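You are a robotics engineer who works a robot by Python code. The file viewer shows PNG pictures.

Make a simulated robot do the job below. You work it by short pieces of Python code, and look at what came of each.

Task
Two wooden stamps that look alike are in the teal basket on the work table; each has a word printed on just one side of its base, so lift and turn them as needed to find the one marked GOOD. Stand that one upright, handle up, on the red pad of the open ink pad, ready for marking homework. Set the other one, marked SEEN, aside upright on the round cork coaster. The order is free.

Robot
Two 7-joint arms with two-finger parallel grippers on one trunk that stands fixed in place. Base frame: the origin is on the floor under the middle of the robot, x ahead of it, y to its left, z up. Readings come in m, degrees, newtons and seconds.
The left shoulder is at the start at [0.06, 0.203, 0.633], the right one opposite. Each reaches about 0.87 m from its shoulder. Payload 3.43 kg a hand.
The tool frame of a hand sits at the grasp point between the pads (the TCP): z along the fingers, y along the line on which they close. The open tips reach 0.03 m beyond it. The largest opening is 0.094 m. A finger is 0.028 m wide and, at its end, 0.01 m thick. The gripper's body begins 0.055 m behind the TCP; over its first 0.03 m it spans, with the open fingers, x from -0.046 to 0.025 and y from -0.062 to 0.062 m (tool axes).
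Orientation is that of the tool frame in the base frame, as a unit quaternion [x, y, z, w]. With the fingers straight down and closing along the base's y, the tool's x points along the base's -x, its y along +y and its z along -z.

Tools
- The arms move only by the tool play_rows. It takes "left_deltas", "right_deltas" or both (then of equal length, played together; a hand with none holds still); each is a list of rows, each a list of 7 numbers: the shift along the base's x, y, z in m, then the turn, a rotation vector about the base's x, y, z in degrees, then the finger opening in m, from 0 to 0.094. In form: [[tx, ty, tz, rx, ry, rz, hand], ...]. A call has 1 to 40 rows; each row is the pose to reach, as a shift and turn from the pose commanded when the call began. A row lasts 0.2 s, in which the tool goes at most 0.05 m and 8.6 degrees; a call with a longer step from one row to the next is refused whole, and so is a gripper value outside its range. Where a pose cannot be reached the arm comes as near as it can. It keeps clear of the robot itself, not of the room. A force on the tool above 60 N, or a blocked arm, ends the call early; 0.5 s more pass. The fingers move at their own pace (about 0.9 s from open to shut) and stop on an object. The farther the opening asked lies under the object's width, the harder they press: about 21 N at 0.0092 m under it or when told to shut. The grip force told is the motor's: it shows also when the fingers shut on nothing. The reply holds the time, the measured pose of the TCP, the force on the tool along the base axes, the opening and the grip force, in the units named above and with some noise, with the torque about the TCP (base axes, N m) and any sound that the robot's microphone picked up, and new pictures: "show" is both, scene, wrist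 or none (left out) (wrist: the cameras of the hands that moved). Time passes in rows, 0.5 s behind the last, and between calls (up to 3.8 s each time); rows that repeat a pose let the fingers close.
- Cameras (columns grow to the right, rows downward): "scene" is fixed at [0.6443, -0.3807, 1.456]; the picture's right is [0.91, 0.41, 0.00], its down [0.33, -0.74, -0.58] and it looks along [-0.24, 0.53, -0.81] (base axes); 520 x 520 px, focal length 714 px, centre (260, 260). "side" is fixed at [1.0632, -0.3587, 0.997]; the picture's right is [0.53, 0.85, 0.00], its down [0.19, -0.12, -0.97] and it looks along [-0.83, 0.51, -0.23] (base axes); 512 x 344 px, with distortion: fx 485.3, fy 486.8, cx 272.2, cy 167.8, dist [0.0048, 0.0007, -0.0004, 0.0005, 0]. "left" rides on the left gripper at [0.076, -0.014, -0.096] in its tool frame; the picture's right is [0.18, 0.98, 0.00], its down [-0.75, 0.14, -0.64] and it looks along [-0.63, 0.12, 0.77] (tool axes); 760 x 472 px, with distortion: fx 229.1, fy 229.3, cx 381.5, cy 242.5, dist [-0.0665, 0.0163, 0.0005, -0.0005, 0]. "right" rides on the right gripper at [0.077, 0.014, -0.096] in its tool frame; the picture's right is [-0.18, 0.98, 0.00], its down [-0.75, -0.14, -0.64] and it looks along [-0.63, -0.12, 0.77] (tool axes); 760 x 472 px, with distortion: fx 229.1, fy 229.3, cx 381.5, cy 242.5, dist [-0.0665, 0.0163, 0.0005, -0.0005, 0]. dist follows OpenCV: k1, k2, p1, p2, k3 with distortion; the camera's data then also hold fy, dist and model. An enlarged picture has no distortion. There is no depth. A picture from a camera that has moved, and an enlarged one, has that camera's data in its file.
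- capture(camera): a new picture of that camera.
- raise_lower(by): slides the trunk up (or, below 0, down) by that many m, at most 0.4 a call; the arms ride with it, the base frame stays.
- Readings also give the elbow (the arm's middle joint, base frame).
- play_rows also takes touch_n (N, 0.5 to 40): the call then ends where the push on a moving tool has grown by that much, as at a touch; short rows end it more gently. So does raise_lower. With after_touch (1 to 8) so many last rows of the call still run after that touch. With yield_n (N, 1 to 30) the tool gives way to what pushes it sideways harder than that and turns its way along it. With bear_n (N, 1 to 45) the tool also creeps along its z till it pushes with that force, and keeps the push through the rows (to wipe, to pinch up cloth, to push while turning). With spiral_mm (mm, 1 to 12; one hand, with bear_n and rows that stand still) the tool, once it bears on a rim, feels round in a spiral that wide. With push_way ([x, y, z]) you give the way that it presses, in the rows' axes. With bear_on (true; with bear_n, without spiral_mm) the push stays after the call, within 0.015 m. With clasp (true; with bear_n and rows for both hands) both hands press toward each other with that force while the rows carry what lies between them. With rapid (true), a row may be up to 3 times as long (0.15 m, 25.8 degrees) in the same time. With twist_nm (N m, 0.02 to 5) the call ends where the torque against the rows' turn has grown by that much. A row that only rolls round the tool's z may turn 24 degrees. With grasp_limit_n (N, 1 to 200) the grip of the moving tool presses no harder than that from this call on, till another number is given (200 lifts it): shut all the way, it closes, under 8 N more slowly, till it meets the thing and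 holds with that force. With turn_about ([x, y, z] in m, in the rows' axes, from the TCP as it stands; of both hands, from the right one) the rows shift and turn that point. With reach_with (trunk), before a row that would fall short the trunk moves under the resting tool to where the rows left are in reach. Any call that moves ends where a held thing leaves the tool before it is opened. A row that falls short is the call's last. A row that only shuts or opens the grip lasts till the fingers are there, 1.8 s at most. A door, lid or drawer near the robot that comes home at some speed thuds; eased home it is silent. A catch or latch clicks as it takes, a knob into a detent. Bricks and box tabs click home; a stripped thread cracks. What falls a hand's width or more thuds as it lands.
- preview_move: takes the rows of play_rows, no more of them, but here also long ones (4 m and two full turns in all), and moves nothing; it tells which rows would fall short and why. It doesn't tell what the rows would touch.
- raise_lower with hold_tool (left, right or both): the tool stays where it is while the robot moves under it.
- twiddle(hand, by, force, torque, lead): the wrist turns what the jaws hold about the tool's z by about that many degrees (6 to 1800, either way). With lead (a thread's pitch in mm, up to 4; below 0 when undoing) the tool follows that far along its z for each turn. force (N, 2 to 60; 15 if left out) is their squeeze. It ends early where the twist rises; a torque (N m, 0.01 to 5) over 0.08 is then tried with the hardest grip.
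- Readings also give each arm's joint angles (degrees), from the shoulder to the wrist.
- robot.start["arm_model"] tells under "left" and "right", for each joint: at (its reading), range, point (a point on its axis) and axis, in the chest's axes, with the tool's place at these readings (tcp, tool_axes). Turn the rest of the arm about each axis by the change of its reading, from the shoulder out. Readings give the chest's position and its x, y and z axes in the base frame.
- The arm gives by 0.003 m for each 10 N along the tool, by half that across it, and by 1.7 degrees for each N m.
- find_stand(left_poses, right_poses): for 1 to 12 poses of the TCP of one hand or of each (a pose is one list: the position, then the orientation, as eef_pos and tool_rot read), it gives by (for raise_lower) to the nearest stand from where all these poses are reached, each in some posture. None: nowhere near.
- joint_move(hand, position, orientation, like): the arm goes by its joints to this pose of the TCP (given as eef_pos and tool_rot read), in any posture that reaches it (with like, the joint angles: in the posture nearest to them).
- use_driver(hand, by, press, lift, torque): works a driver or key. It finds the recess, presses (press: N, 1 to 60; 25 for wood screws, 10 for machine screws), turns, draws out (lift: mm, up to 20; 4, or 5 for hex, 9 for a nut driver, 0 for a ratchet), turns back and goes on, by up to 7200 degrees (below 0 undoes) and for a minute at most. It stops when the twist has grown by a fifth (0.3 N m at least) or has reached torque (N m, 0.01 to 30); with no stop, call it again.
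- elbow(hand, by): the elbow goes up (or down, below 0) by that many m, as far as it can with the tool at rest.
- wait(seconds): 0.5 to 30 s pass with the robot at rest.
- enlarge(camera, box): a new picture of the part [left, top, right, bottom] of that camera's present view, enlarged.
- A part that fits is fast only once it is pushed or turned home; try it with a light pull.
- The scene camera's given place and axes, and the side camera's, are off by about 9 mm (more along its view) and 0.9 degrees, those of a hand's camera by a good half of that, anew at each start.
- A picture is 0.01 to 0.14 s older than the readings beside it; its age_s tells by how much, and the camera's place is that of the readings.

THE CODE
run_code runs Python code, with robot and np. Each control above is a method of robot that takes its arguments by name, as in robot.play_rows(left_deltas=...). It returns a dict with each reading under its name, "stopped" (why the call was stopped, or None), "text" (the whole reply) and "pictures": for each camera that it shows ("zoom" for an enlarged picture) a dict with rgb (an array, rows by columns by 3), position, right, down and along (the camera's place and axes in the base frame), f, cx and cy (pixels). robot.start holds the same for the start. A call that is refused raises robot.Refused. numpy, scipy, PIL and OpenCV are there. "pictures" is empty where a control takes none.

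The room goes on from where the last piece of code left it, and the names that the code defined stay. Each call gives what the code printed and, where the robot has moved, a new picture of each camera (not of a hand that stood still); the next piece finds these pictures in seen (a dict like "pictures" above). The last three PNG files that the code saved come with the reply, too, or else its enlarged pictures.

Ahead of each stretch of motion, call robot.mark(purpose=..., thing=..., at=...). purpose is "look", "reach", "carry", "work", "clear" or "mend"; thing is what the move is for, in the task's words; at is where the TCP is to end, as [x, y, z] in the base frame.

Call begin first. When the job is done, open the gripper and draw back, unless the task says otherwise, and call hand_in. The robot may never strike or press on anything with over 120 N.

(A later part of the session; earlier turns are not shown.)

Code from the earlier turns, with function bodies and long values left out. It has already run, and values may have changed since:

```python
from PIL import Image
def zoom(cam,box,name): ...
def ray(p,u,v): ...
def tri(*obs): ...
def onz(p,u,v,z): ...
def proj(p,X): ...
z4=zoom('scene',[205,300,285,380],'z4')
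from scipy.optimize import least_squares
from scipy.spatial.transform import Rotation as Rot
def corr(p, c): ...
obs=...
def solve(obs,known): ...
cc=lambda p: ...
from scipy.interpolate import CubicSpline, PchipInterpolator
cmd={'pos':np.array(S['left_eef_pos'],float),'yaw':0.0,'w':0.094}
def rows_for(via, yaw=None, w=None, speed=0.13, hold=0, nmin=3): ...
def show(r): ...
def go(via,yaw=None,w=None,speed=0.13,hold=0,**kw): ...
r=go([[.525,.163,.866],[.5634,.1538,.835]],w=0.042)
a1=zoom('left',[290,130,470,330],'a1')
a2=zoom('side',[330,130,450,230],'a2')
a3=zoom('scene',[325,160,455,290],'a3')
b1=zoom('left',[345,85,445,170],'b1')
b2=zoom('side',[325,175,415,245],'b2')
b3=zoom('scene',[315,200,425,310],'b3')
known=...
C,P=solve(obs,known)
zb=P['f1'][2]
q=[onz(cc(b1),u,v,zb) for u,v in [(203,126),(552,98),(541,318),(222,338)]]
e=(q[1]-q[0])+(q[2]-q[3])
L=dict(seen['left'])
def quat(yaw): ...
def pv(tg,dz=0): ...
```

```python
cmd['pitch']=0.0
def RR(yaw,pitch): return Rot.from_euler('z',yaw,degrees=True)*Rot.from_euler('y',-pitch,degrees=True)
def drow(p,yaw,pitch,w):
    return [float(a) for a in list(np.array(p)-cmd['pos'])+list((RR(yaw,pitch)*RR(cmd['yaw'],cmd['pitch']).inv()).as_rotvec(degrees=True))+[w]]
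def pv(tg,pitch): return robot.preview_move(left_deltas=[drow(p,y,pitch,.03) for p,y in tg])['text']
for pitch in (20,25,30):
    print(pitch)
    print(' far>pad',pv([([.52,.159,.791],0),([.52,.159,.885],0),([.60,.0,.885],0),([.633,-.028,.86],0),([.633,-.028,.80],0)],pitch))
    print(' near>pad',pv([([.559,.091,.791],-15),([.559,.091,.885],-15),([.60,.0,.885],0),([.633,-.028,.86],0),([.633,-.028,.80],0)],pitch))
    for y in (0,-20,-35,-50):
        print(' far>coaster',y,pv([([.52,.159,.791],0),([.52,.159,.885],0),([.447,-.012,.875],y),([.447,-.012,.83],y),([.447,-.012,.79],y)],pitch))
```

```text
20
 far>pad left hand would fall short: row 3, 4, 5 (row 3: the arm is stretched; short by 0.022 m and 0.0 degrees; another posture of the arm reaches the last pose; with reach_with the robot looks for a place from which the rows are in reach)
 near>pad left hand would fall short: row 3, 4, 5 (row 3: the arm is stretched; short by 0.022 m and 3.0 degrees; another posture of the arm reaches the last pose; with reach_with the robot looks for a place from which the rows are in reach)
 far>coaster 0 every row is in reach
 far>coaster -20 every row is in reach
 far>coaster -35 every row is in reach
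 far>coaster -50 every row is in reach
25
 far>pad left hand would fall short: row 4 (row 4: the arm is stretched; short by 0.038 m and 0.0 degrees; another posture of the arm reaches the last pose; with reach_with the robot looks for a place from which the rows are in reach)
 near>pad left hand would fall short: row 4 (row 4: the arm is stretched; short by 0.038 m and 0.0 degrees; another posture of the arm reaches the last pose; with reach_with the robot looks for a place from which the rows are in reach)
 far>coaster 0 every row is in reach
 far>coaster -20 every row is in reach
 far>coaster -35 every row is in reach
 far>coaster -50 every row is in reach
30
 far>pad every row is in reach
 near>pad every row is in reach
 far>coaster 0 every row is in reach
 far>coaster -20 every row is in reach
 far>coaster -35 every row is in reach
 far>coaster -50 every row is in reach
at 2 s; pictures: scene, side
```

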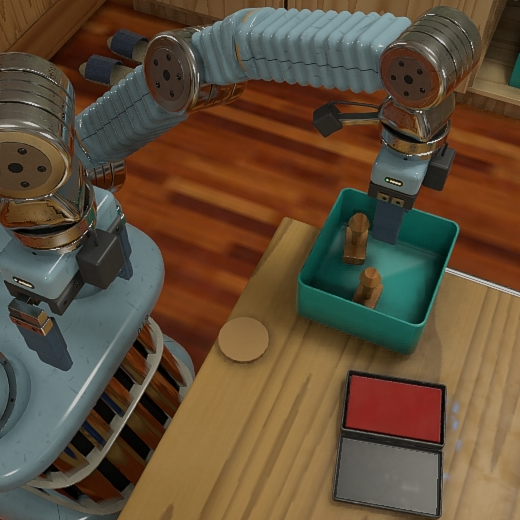

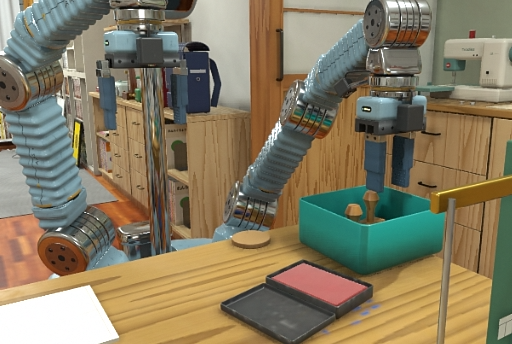

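```python
def rows_for(via,yaw=None,pitch=None,w=None,speed=0.13,hold=0,nmin=3,span=(0,1)):
    pts=np.array([cmd['pos']]+[np.array(v,float) for v in via])
    L=np.r_[0,np.cumsum(np.linalg.norm(np.diff(pts,axis=0),axis=1))]
    f=PchipInterpolator(L,pts)
    yaw=cmd['yaw'] if yaw is None else yaw; pitch=cmd['pitch'] if pitch is None else pitch; w=cmd['w'] if w is None else w
    ang=np.hypot(yaw-cmd['yaw'],pitch-cmd['pitch'])/(span[1]-span[0])
    n=max(nmin,int(np.ceil(L[-1]/speed/0.2)),int(np.ceil(ang/4.5)))
    R=[]
    for i in range(1,n+1):
        t=i/n;s=t*t*(3-2*t);k=float(np.clip((s-span[0])/(span[1]-span[0]),0,1))
        R.append(drow(f(s*L[-1]),cmd['yaw']+(yaw-cmd['yaw'])*k,cmd['pitch']+(pitch-cmd['pitch'])*k,cmd['w']+(w-cmd['w'])*k))
    return R+[R[-1]]*hold,dict(pos=pts[-1],yaw=yaw,pitch=pitch,w=w)
def go(via,yaw=None,pitch=None,w=None,speed=0.13,hold=0,span=(0,1),**kw):
    R,e=rows_for(via,yaw,pitch,w,speed,hold,span=span)
    t=robot.preview_move(left_deltas=R)['text']
    assert 'every row' in t,t
    r=robot.play_rows(left_deltas=R,**kw)
    cmd.update(e)
    if r['stopped']: cmd['pos']=np.array(r['left_eef_pos'])
    show(r);return r
def tcp_for(knob,yaw,pitch=30): return np.array(knob)-0.017*RR(yaw,pitch).apply([0,0,-1])
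def Z(cam,box,name):
    p=robot.enlarge(camera=cam,box=box)['pictures']['zoom'];Image.fromarray(p['rgb']).save(name+'.png');p['cam']=cam;return p
g1=tcp_for([.5262,.1593,.7775],0);print(g1)
robot.mark(purpose='reach',thing='first wooden stamp in the teal basket',at=g1.round(4).tolist())
r=go([g1+[0,0,.035]],pitch=30,w=0.037)
c1=Z('left',[310,130,450,250],'c1');c2=Z('side',[325,150,425,230],'c2');c3=Z('scene',[300,160,420,280],'c3')
```

```text
[0.5177     0.1593     0.79222243]
{'stopped': None, 'clock': 4.7, 'left_eef_pos': [0.5172, 0.1589, 0.8286], 'left_tool_rot': [-0.001, 0.966, 0.0, 0.258], 'left_contact_force': [-0.3, 0.3, 0.5], 'left_torque': [0.0, -0.03, 0.01], 'left_gripper_width': 0.0387, 'left_grasp_force': 0.0, 'left_joint angles': [-23.5, 6.1, 2.4, 90.6, -32.6, 65.6, 29.5], 'chest position': [0.0015, -0.0003, 0.6323]}
at 5 s; pictures: scene, left, side, c1.png, c2.png, c3.png
```

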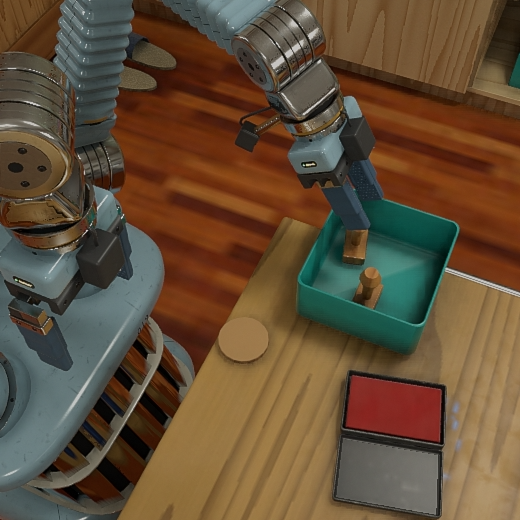

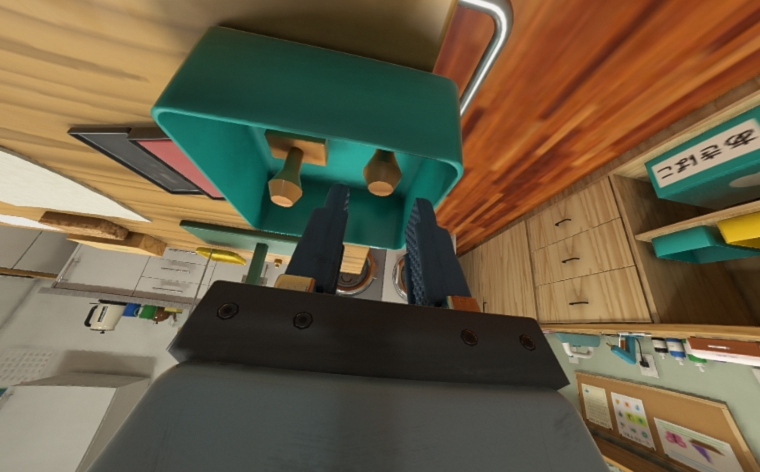

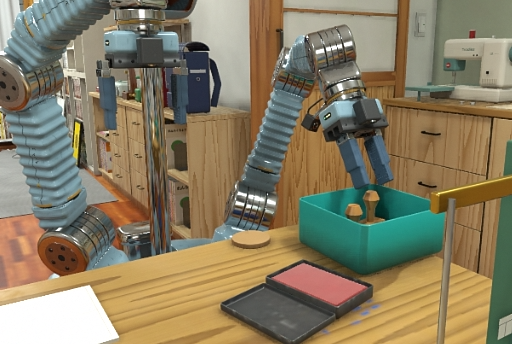

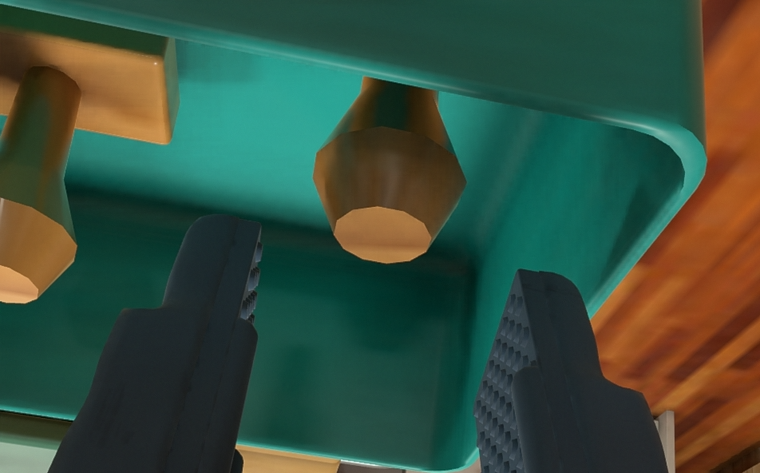

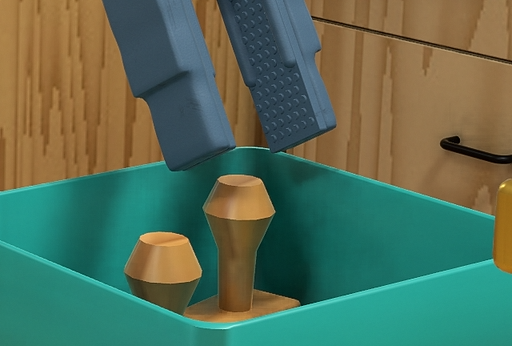

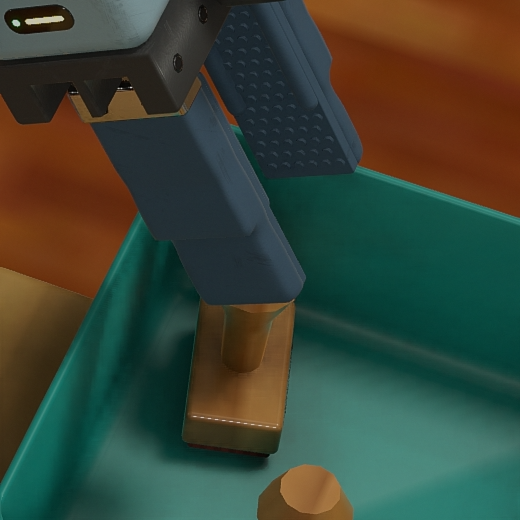

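```python
top,_=tri((cc(c1),382,235),(cc(c2),239,181));print('top',top,_)
fc=tri((cc(c1),518,268),(cc(c2),271,152),(cc(c3),268,177));print('finger corner',fc,'expected',cmd['pos']+RR(0,30).apply([-.014,.0193,-.03]))
assert np.linalg.norm(top[:2]-[.5262,.1593])<0.003
r=go([g1],speed=0.04,touch_n=5)
if not r['stopped']:
    r=robot.play_rows(left_deltas=[[0,0,0,0,0,0,0.014]]);cmd['w']=0.014;show(r)
d1=Z('left',[310,150,450,270],'d1');d2=Z('side',[325,160,425,240],'d2');d3=Z('scene',[300,170,420,290],'d3')
```

```text
top [0.5265 0.1585 0.7893] [0.0001, 0.0001]
finger corner (array([0.5199, 0.1801, 0.7958]), [0.0007, 0.0001, 0.0006]) expected [0.52057564 0.1786     0.79424167]
{'stopped': None, 'clock': 6.6, 'left_eef_pos': [0.5178, 0.1583, 0.7943], 'left_tool_rot': [-0.001, 0.966, 0.001, 0.258], 'left_contact_force': [0.6, -0.1, 0.1], 'left_torque': [-0.01, 0.02, 0.02], 'left_gripper_width': 0.0387, 'left_grasp_force': 0.1, 'left_joint angles': [-22.6, 5.7, 1.6, 97.0, -33.8, 59.8, 31.7], 'chest position': [0.0015, -0.0003, 0.6323]}
{'stopped': None, 'clock': 7.1, 'left_eef_pos': [0.5178, 0.1581, 0.7939], 'left_tool_rot': [-0.001, 0.966, 0.001, 0.258], 'left_contact_force': [0.0, 0.3, 0.4], 'left_torque': [0.04, -0.02, -0.02], 'left_gripper_width': 0.0239, 'left_grasp_force': 21.2, 'left_joint angles': [-22.6, 5.7, 1.6, 97.0, -33.8, 59.8, 31.7], 'chest position': [0.0015, -0.0003, 0.6323]}
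at 7 s; pictures: scene, left, side, d1.png, d2.png, d3.png
```

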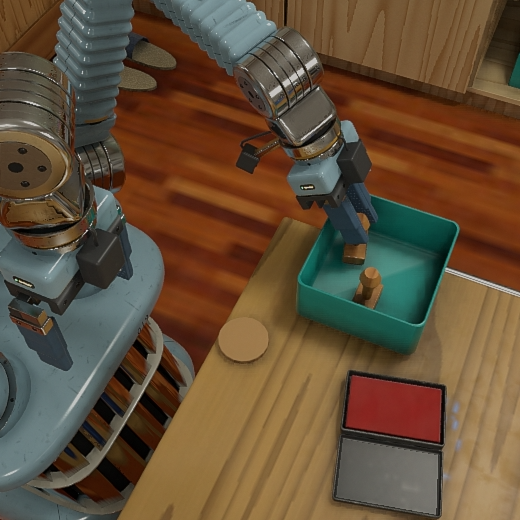

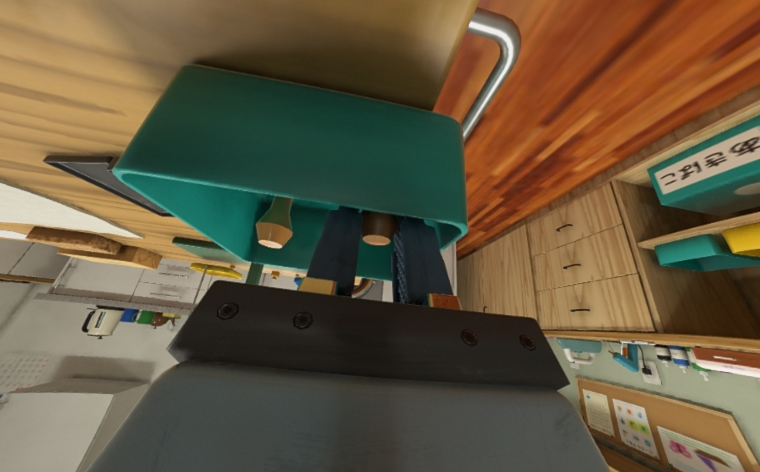

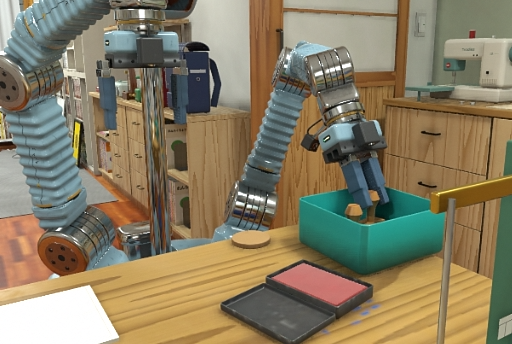

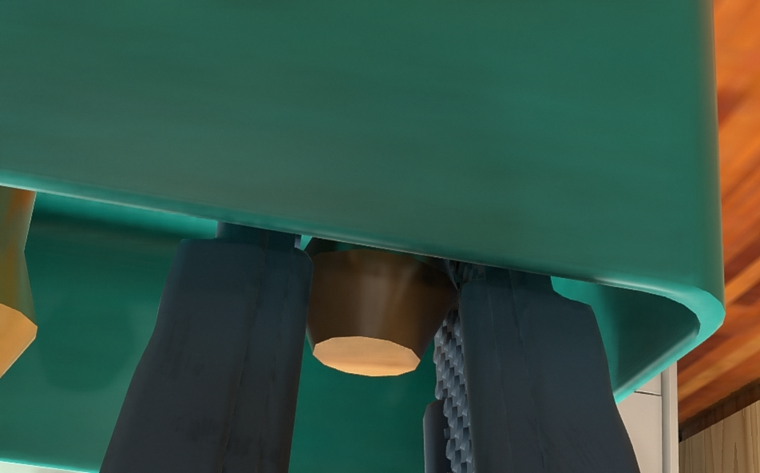

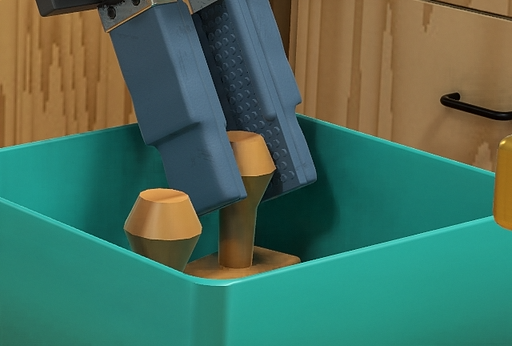

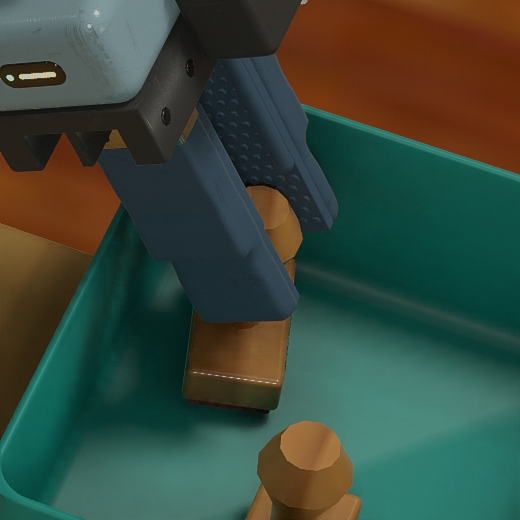

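```python
grip1=np.array(r['left_eef_pos'])
e=g1+[0.003,-0.012,.095]
robot.mark(purpose='carry',thing='first wooden stamp, lifted to read its word',at=e.round(4).tolist())
r=go([g1+[0.001,-0.002,.065],e],speed=0.09)
e1=Z('left',[320,110,450,260],'e1');e2=Z('side',[325,125,415,195],'e2');e3=Z('scene',[305,130,425,250],'e3')
```

```text
{'stopped': None, 'clock': 8.7, 'left_eef_pos': [0.5195, 0.1484, 0.8883], 'left_tool_rot': [-0.001, 0.966, 0.001, 0.258], 'left_contact_force': [-1.2, 0.1, 0.4], 'left_torque': [-0.02, 0.01, -0.01], 'left_gripper_width': 0.0239, 'left_grasp_force': 20.8, 'left_joint angles': [-26.0, 9.9, 4.3, 76.2, -32.3, 77.0, 27.5], 'chest position': [0.0015, -0.0004, 0.6323]}
at 9 s; pictures: scene, left, side, e1.png, e2.png, e3.png
```

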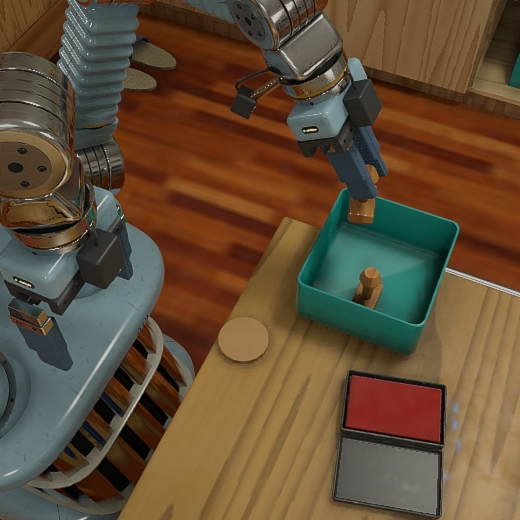

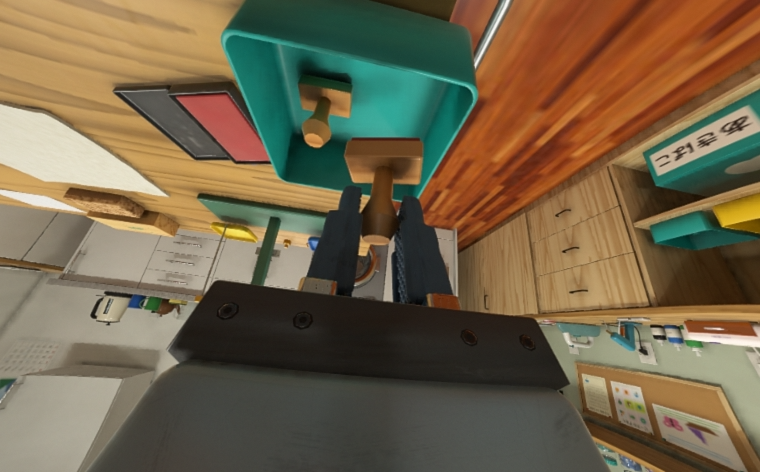

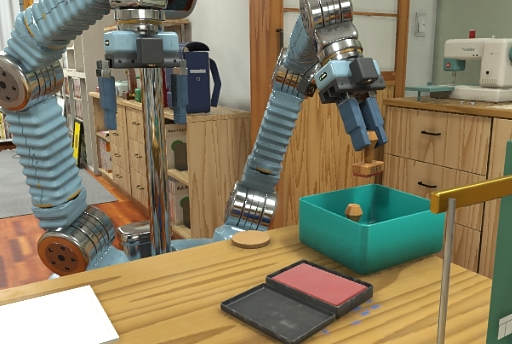

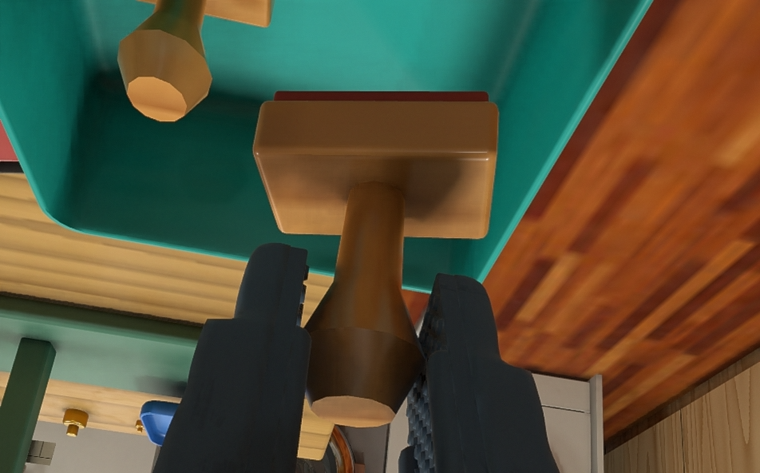

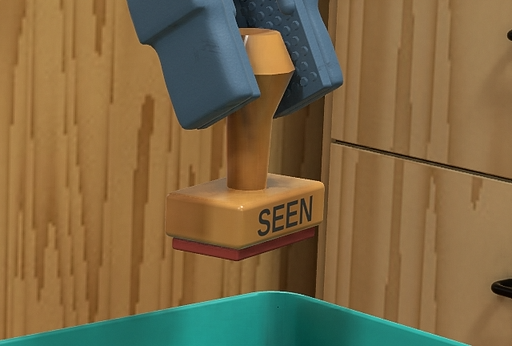

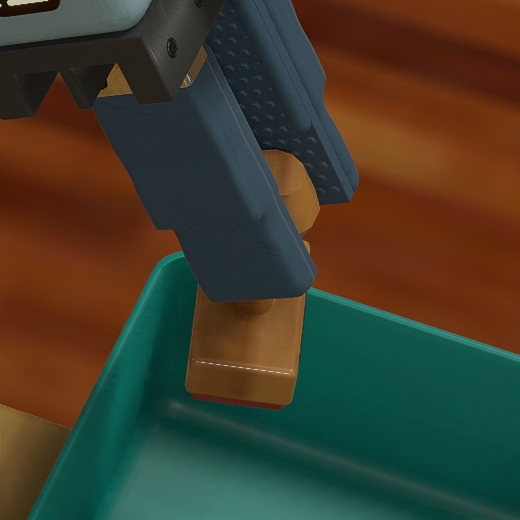

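```python
k1=tri((cc(e1),276,91),(cc(e2),173,248),(cc(e3),191,399));k2=tri((cc(e2),238,260),(cc(e3),282,409));print(k1,k2)
zbm=(k1[0][2]+k2[0][2])/2
k4=onz(cc(e1),487,92,zbm);k3=onz(cc(e2),316,235,zbm);print(k3,k4)
bc=(k2[0]+k4)/2;tp=tri((cc(e1),353,411),(cc(e2),252,32));print('bottom centre',bc,'top',tp)
off=bc-cmd['pos'];print('off',off,'vs measured',bc-r['left_eef_pos'])
off=np.array([.0088,0,off[2]])
pl1=P['coaster']-Rot.from_euler('z',-30,degrees=True).apply(off);print(pl1)
robot.mark(purpose='carry',thing='stamp marked SEEN, to the round cork coaster',at=pl1.round(4).tolist())
r=go([[.475,.055,.886],pl1+[.004,.008,.06],pl1+[0,0,.014]],yaw=-30,span=(0,.8))
f1=Z('left',[300,80,460,250],'f1');f2=Z('side',[205,190,295,260],'f2');f3=Z('scene',[195,275,295,375],'f3')
```

```text
(array([0.5221, 0.1241, 0.82  ]), [0.0004, 0.0005, 0.0005]) (array([0.5445, 0.1309, 0.8197]), [0.0003, 0.0003])
[0.5333 0.1735 0.8198] [0.512  0.1659 0.8198]
bottom centre [0.52825 0.1484  0.81975] top (array([0.5278, 0.1476, 0.8856]), [0.0001, 0.0001])
off [ 0.00755     0.0011     -0.06747243] vs measured [ 8.75000000e-03 -2.77555756e-17 -6.85500000e-02]
[ 0.44320175 -0.01077353  0.79139017]
{'stopped': None, 'clock': 10.9, 'left_eef_pos': [0.4417, -0.0085, 0.8068], 'left_tool_rot': [0.249, 0.933, -0.07, 0.25], 'left_contact_force': [0.5, 0.7, 0.0], 'left_torque': [0.01, -0.01, -0.02], 'left_gripper_width': 0.0239, 'left_grasp_force': 20.9, 'left_joint angles': [-31.5, 8.2, 12.8, 99.2, -25.7, 58.7, 20.2], 'chest position': [0.0015, -0.0005, 0.6323]}
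at 11 s; pictures: scene, left, side, f1.png, f2.png, f3.png
```

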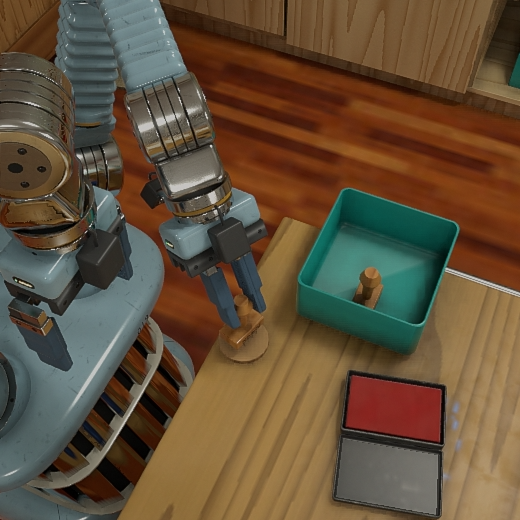

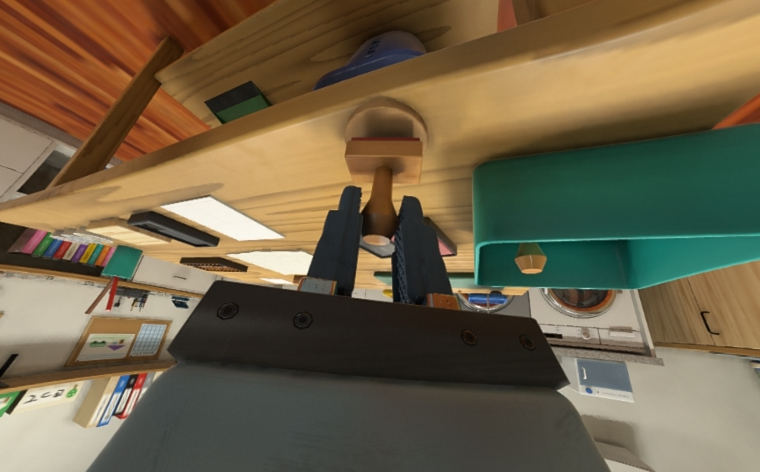

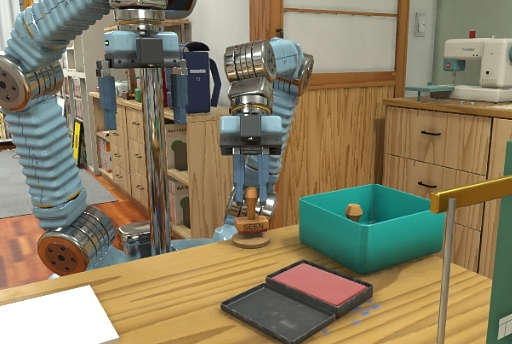

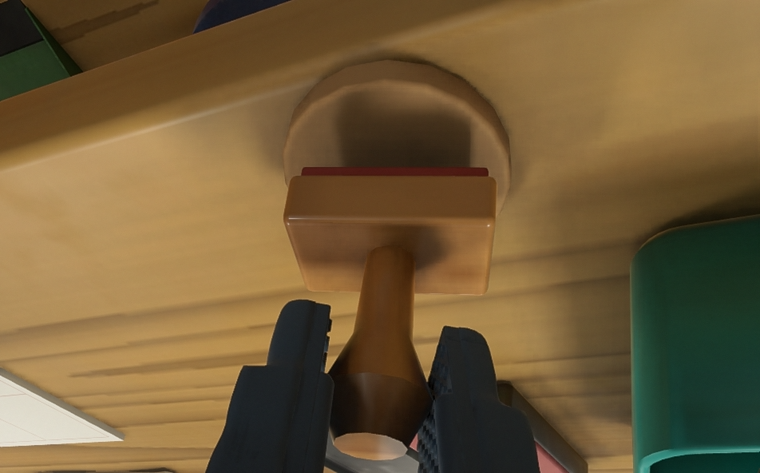

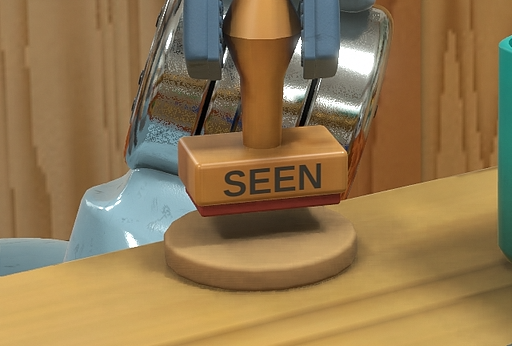

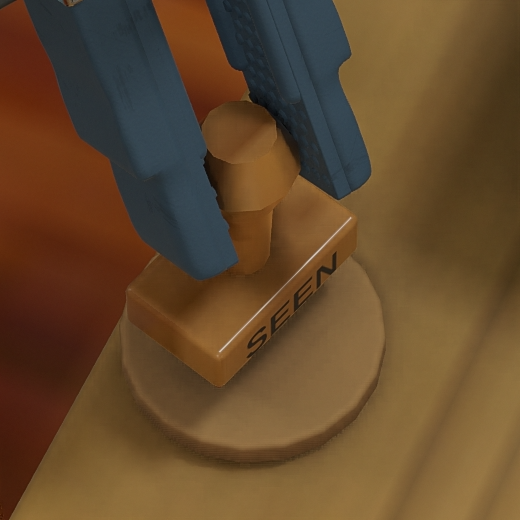

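```python
tp=tri((cc(f1),370,447),(cc(f3),240,132));print('top',tp)
m1=tri((cc(f2),194,166),(cc(f3),219,356));m2=tri((cc(f2),347,153),(cc(f3),358,216));m3=tri((cc(f2),179,140),(cc(f3),126,288),(cc(f1),284,221));print(m1,m2,m3)
ctr=(m2[0]+m3[0])/2;d=(P['coaster']-ctr)*[1,1,0];print('centre',ctr,'trim',d)
assert np.linalg.norm(d)<.005
r=go([pl1+d+[0,0,.005],pl1+d+[0,0,-.004]],speed=0.013,touch_n=2.5)
f1=Z('left',[300,80,460,250],'f1');f2=Z('side',[205,190,295,260],'f2');f3=Z('scene',[195,275,295,375],'f3')
```

```text
top (array([ 0.4482, -0.0123,  0.8008]), [0.0014, 0.0014])
(array([ 0.4543, -0.0385,  0.7522]), [0.0014, 0.0014]) (array([0.4673, 0.007 , 0.7517]), [0.0007, 0.0007]) (array([ 0.4286, -0.0315,  0.752 ]), [0.0008, 0.0014, 0.0011])
centre [ 0.44795 -0.01225  0.75185] trim [ 0.00287277 -0.00292353 -0.        ]
{'stopped': "stopped in row 6 (left hand): the force on the tool changed by as much as was asked; the commanded pose now lies on the row's line, as far along as the tool got", 'clock': 12.7, 'left_eef_pos': [0.4451, -0.0137, 0.7958], 'left_tool_rot': [0.25, 0.933, -0.07, 0.248], 'left_contact_force': [-0.2, -0.4, 0.3], 'left_torque': [0.0, 0.01, 0.01], 'left_gripper_width': 0.0239, 'left_grasp_force': 20.3, 'left_joint angles': [-31.5, 9.2, 12.7, 99.7, -26.3, 57.2, 20.9], 'chest position': [0.0014, -0.0006, 0.6323]}
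at 13 s; pictures: scene, left, side, f1.png, f2.png, f3.png
```

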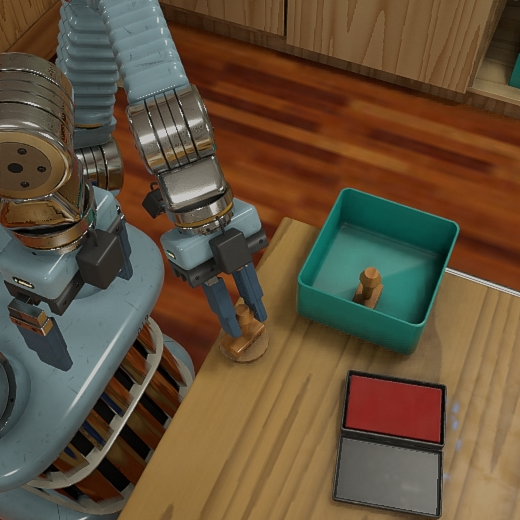

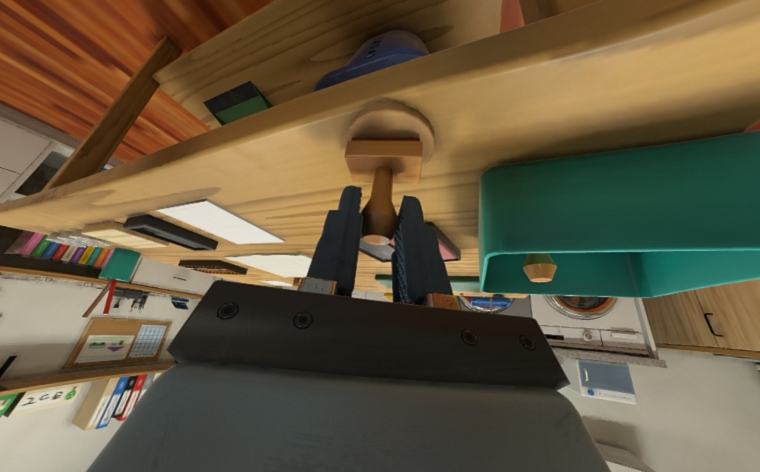

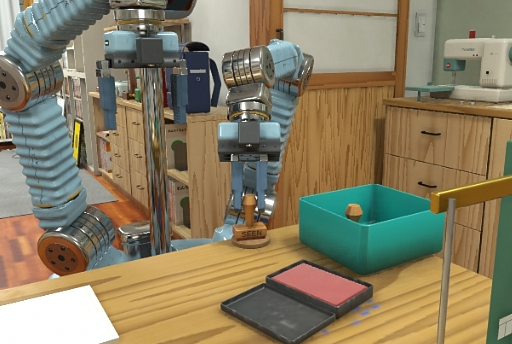

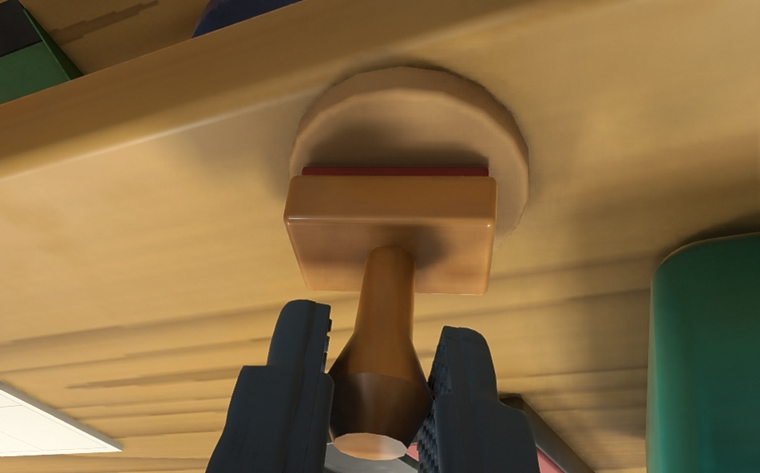

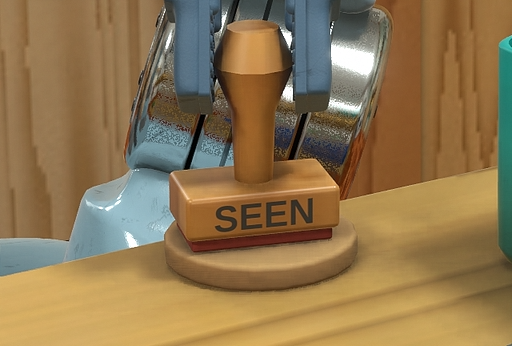

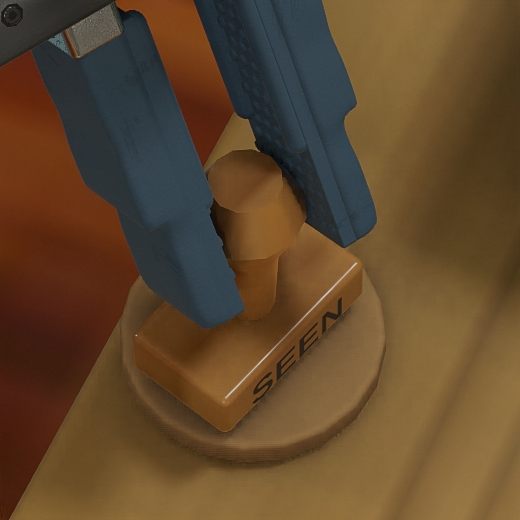

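```python
print('top',tri((cc(f1),370,447),(cc(f2),253,26),(cc(f3),246,181)))
print('base top corners',tri((cc(f2),185,199),(cc(f3),226,402)),tri((cc(f2),339,186),(cc(f3),363,261)))
# coaster's top circle, fitted to its edge in three cameras
E=[(f1,398,88),(f1,340,100),(f1,305,130),(f1,460,100),(f1,505,133),(f1,527,180),(f1,289,172),(f2,164,238),(f2,356,232),(f2,260,267),(f2,200,260),(f2,325,258),(z4,86,250),(z4,416,258),(z4,255,110),(z4,247,399)]
def rs(x): return [np.linalg.norm((lambda c,d:c+d*(x[2]-c[2])/d[2])(*ray(cc(p),u,v))[:2]-x[:2])-x[3] for p,u,v in E]
s=least_squares(rs,[.45,-.015,.724,.03]);print(s.x.round(4),np.round(s.fun,4))
print('rubber corners on that plane',[onz(cc(p),u,v,s.x[2]) for p,u,v in [(f1,303,167),(f1,488,168),(f2,192,251),(f2,332,237)]])
```

```text
top (array([ 0.4529, -0.0182,  0.7931]), [0.0007, 0.0009, 0.001])
base top corners (array([ 0.4584, -0.0439,  0.7439]), [0.0014, 0.0014]) (array([0.471 , 0.0017, 0.743 ]), [0.0005, 0.0005])
[ 0.4526 -0.0163  0.7257  0.0296] [-0.0002  0.0002 -0.0001 -0.0004 -0.0008 -0.0007  0.0003  0.0003  0.0002
  0.0002  0.0001  0.0008  0.0002 -0.0001  0.0012 -0.0013]
rubber corners on that plane [array([ 0.4376, -0.0383,  0.7257]), array([0.4492, 0.0044, 0.7257]), array([ 0.4565, -0.0422,  0.7257]), array([4.686e-01, 2.000e-04, 7.257e-01])]
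at 13 s; pictures: none, as the robot has not moved
```

```python
g2=tcp_for([.5647,.0894,.7770],-15);print(g2)
p0=cmd['pos'].copy()
robot.mark(purpose='clear',thing='stamp marked SEEN on the cork coaster',at=(p0+[0,0,-.001]).round(4).tolist())
r=robot.play_rows(left_deltas=[[0,0,-.001,0,0,0,.014],[0,0,-.001,0,0,0,.042]]);cmd['pos']=p0+[0,0,-.001];cmd['w']=.042;show(r)
assert r['left_gripper_width']>.038
robot.mark(purpose='reach',thing='second wooden stamp in the teal basket',at=g2.round(4).tolist())
r=go([p0+[0,0,.042],[.475,.018,.86],[.53,.068,.856],g2+[0,0,.037]],yaw=-15,span=(.25,.95))
c1=Z('left',[310,110,450,240],'c1');c2=Z('side',[310,160,410,240],'c2');c3=Z('scene',[310,210,430,330],'c3')
```

```text
[0.55648963 0.09159996 0.79172243]
{'stopped': None, 'clock': 13.4, 'left_eef_pos': [0.4456, -0.0144, 0.7958], 'left_tool_rot': [0.25, 0.933, -0.067, 0.252], 'left_contact_force': [-0.1, 0.4, 0.0], 'left_torque': [0.0, -0.04, -0.01], 'left_gripper_width': 0.0423, 'left_grasp_force': 0.0, 'left_joint angles': [-31.6, 9.1, 12.6, 100.2, -26.9, 56.8, 21.2], 'chest position': [0.0015, -0.0006, 0.6323]}
{'stopped': None, 'clock': 15.6, 'left_eef_pos': [0.5573, 0.0911, 0.8289], 'left_tool_rot': [0.126, 0.958, -0.034, 0.254], 'left_contact_force': [0.2, 0.1, 0.0], 'left_torque': [-0.02, -0.02, 0.04], 'left_gripper_width': 0.0423, 'left_grasp_force': 0.0, 'left_joint angles': [-23.2, 16.0, 6.1, 79.9, -26.9, 65.2, 15.9], 'chest position': [0.0016, -0.0005, 0.6323]}
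at 16 s; pictures: scene, left, side, c1.png, c2.png, c3.png
```

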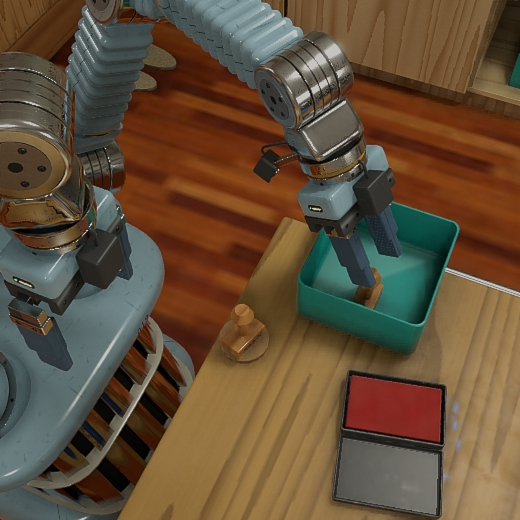

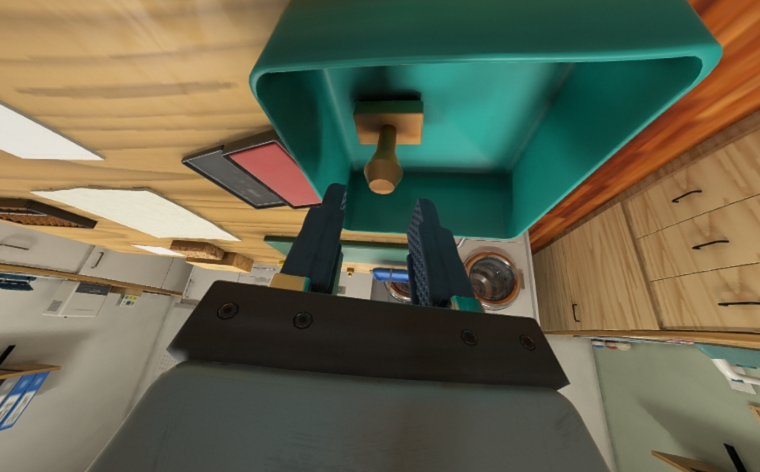

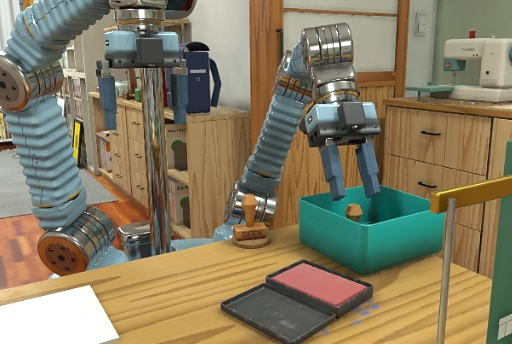

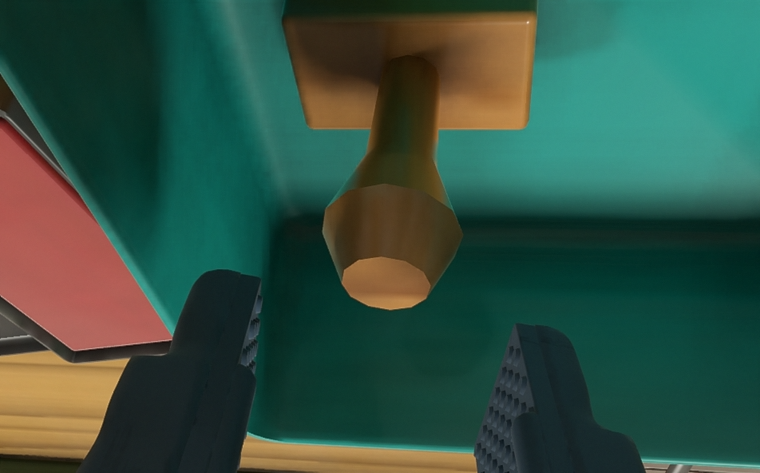

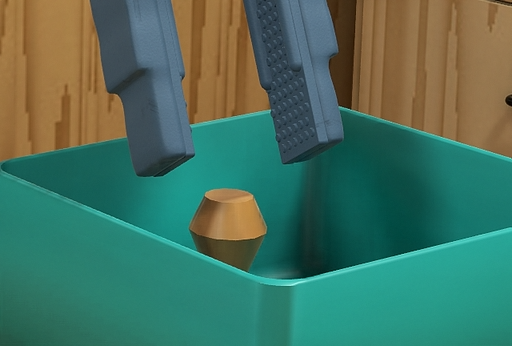

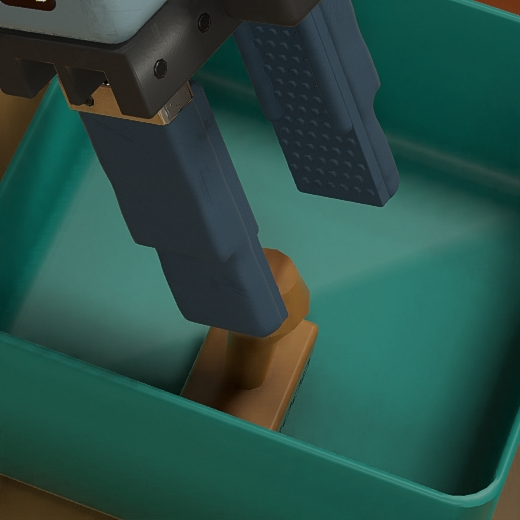

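```python
top,_=tri((cc(c1),386,283),(cc(c2),229,196));print('top',top,_)
assert np.linalg.norm(top[:2]-[.5647,.0894])<0.003
r=go([g2],speed=0.04,touch_n=5)
assert not r['stopped']
r=robot.play_rows(left_deltas=[[0,0,0,0,0,0,0.014]]);cmd['w']=0.014;show(r)
assert .021<r['left_gripper_width']<.028 and r['left_grasp_force']>12
e=g2+[0.006,-0.008,.093]
robot.mark(purpose='carry',thing='second wooden stamp, lifted to read its word',at=e.round(4).tolist())
r=go([g2+[0.001,-0.001,.068],e],speed=0.09)
e1=Z('left',[320,110,450,260],'e1');e2=Z('side',[310,130,400,200],'e2');e3=Z('scene',[320,180,440,300],'e3')
```

```text
top [0.5665 0.088  0.7893] [0.0001, 0.0001]
{'stopped': None, 'clock': 17.7, 'left_eef_pos': [0.5555, 0.0904, 0.7927], 'left_tool_rot': [0.125, 0.958, -0.034, 0.255], 'left_contact_force': [0.0, 0.7, -0.6], 'left_torque': [0.03, -0.01, -0.02], 'left_gripper_width': 0.0423, 'left_grasp_force': 0.1, 'left_joint angles': [-22.2, 15.3, 5.3, 87.1, -27.7, 58.6, 17.6], 'chest position': [0.0016, -0.0005, 0.6323]}
{'stopped': None, 'clock': 18.3, 'left_eef_pos': [0.5556, 0.0904, 0.7932], 'left_tool_rot': [0.125, 0.958, -0.034, 0.254], 'left_contact_force': [0.1, -1.0, 1.6], 'left_torque': [-0.07, 0.02, -0.03], 'left_gripper_width': 0.0239, 'left_grasp_force': 21.1, 'left_joint angles': [-22.2, 15.4, 5.3, 87.0, -27.6, 58.7, 17.5], 'chest position': [0.0016, -0.0005, 0.6323]}
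{'stopped': None, 'clock': 19.9, 'left_eef_pos': [0.5633, 0.083, 0.8872], 'left_tool_rot': [0.125, 0.958, -0.033, 0.254], 'left_contact_force': [-0.2, 0.4, 0.2], 'left_torque': [-0.02, 0.0, 0.02], 'left_gripper_width': 0.0238, 'left_grasp_force': 20.9, 'left_joint angles': [-25.9, 20.7, 6.9, 63.7, -27.0, 77.0, 13.7], 'chest position': [0.0017, -0.0005, 0.6323]}
at 20 s; pictures: scene, left, side, e1.png, e2.png, e3.png
```

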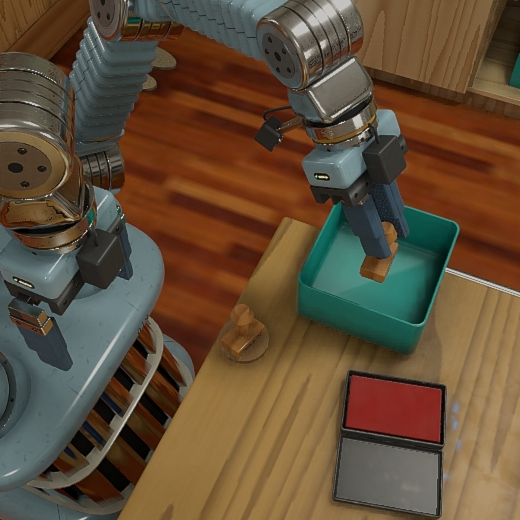

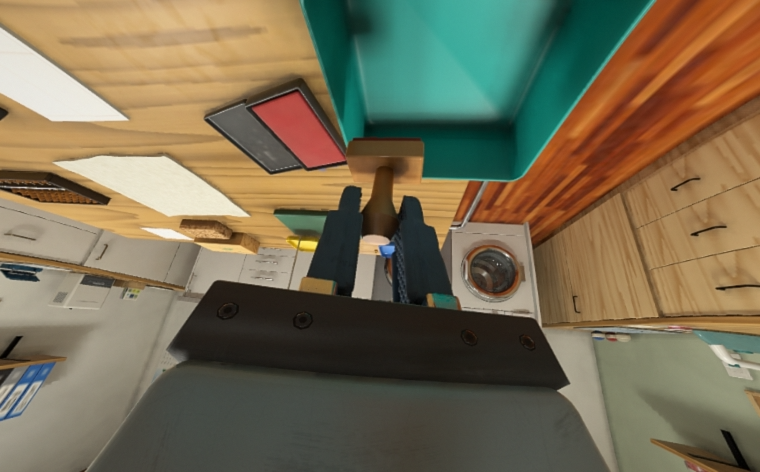

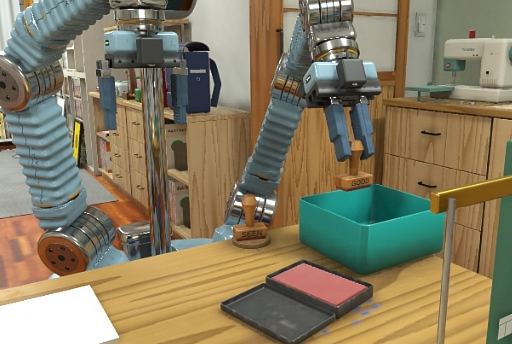

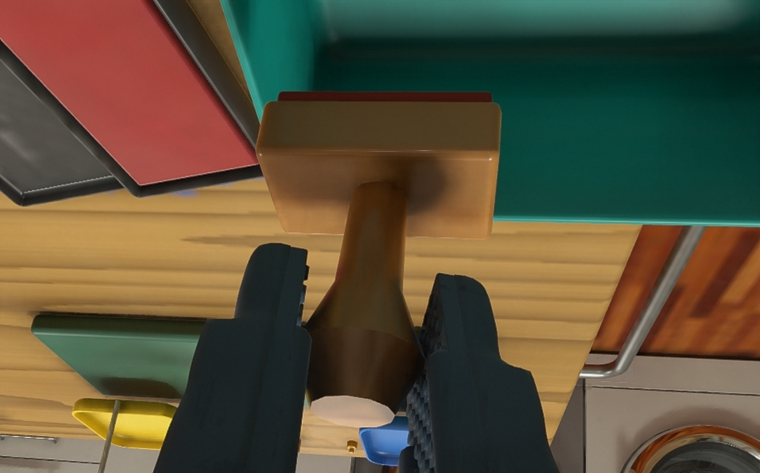

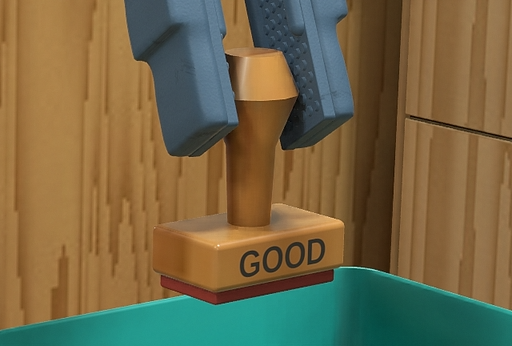

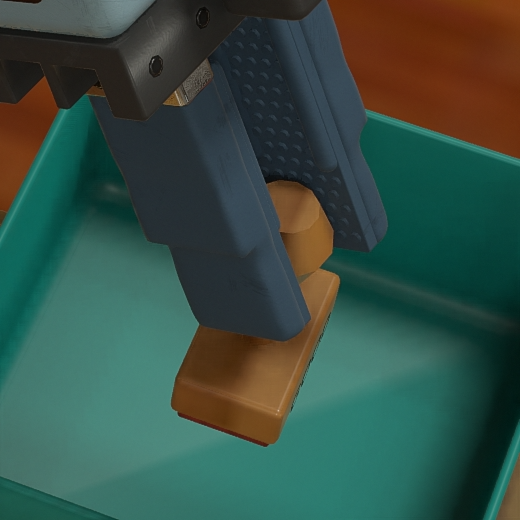

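```python
pad=np.mean([P[k] for k in 'ABCD'],0);print('pad',pad)
L=dict(seen['left']);L['cam']='left'
print('pad by wrist',[onz(cc(L),u,v,pad[2]) for u,v in [(298,89),(253,107),(307,167)]])
pl2=pad-np.array([.0088,.0003,-.0686]);print(pl2)
robot.mark(purpose='carry',thing='stamp marked GOOD, to the red pad of the ink pad',at=pl2.round(4).tolist())
r=go([[.607,.008,.880],pl2+[-.004,.005,.05],pl2+[0,0,.014]],yaw=-0.5,span=(0,.8))
f1=Z('left',[290,70,470,250],'f1');f2=Z('side',[255,220,385,315],'f2');f3=Z('scene',[335,335,455,455],'f3')
```

```text
pad [ 0.63934454 -0.02812525  0.73110123]
pad by wrist [array([ 0.5827, -0.0112,  0.7311]), array([ 0.5987, -0.0692,  0.7311]), array([ 0.695 , -0.0486,  0.7311])]
[ 0.63054454 -0.02842525  0.79970123]
{'stopped': None, 'clock': 21.9, 'left_eef_pos': [0.631, -0.0295, 0.8158], 'left_tool_rot': [0.003, 0.966, 0.0, 0.26], 'left_contact_force': [-0.5, 0.0, -0.5], 'left_torque': [-0.03, 0.0, 0.0], 'left_gripper_width': 0.0238, 'left_grasp_force': 20.9, 'left_joint angles': [-35.6, 43.1, 1.5, 47.2, -34.5, 76.6, 35.0], 'chest position': [0.0018, -0.0008, 0.6323]}
at 22 s; pictures: scene, left, side, f1.png, f2.png, f3.png
```

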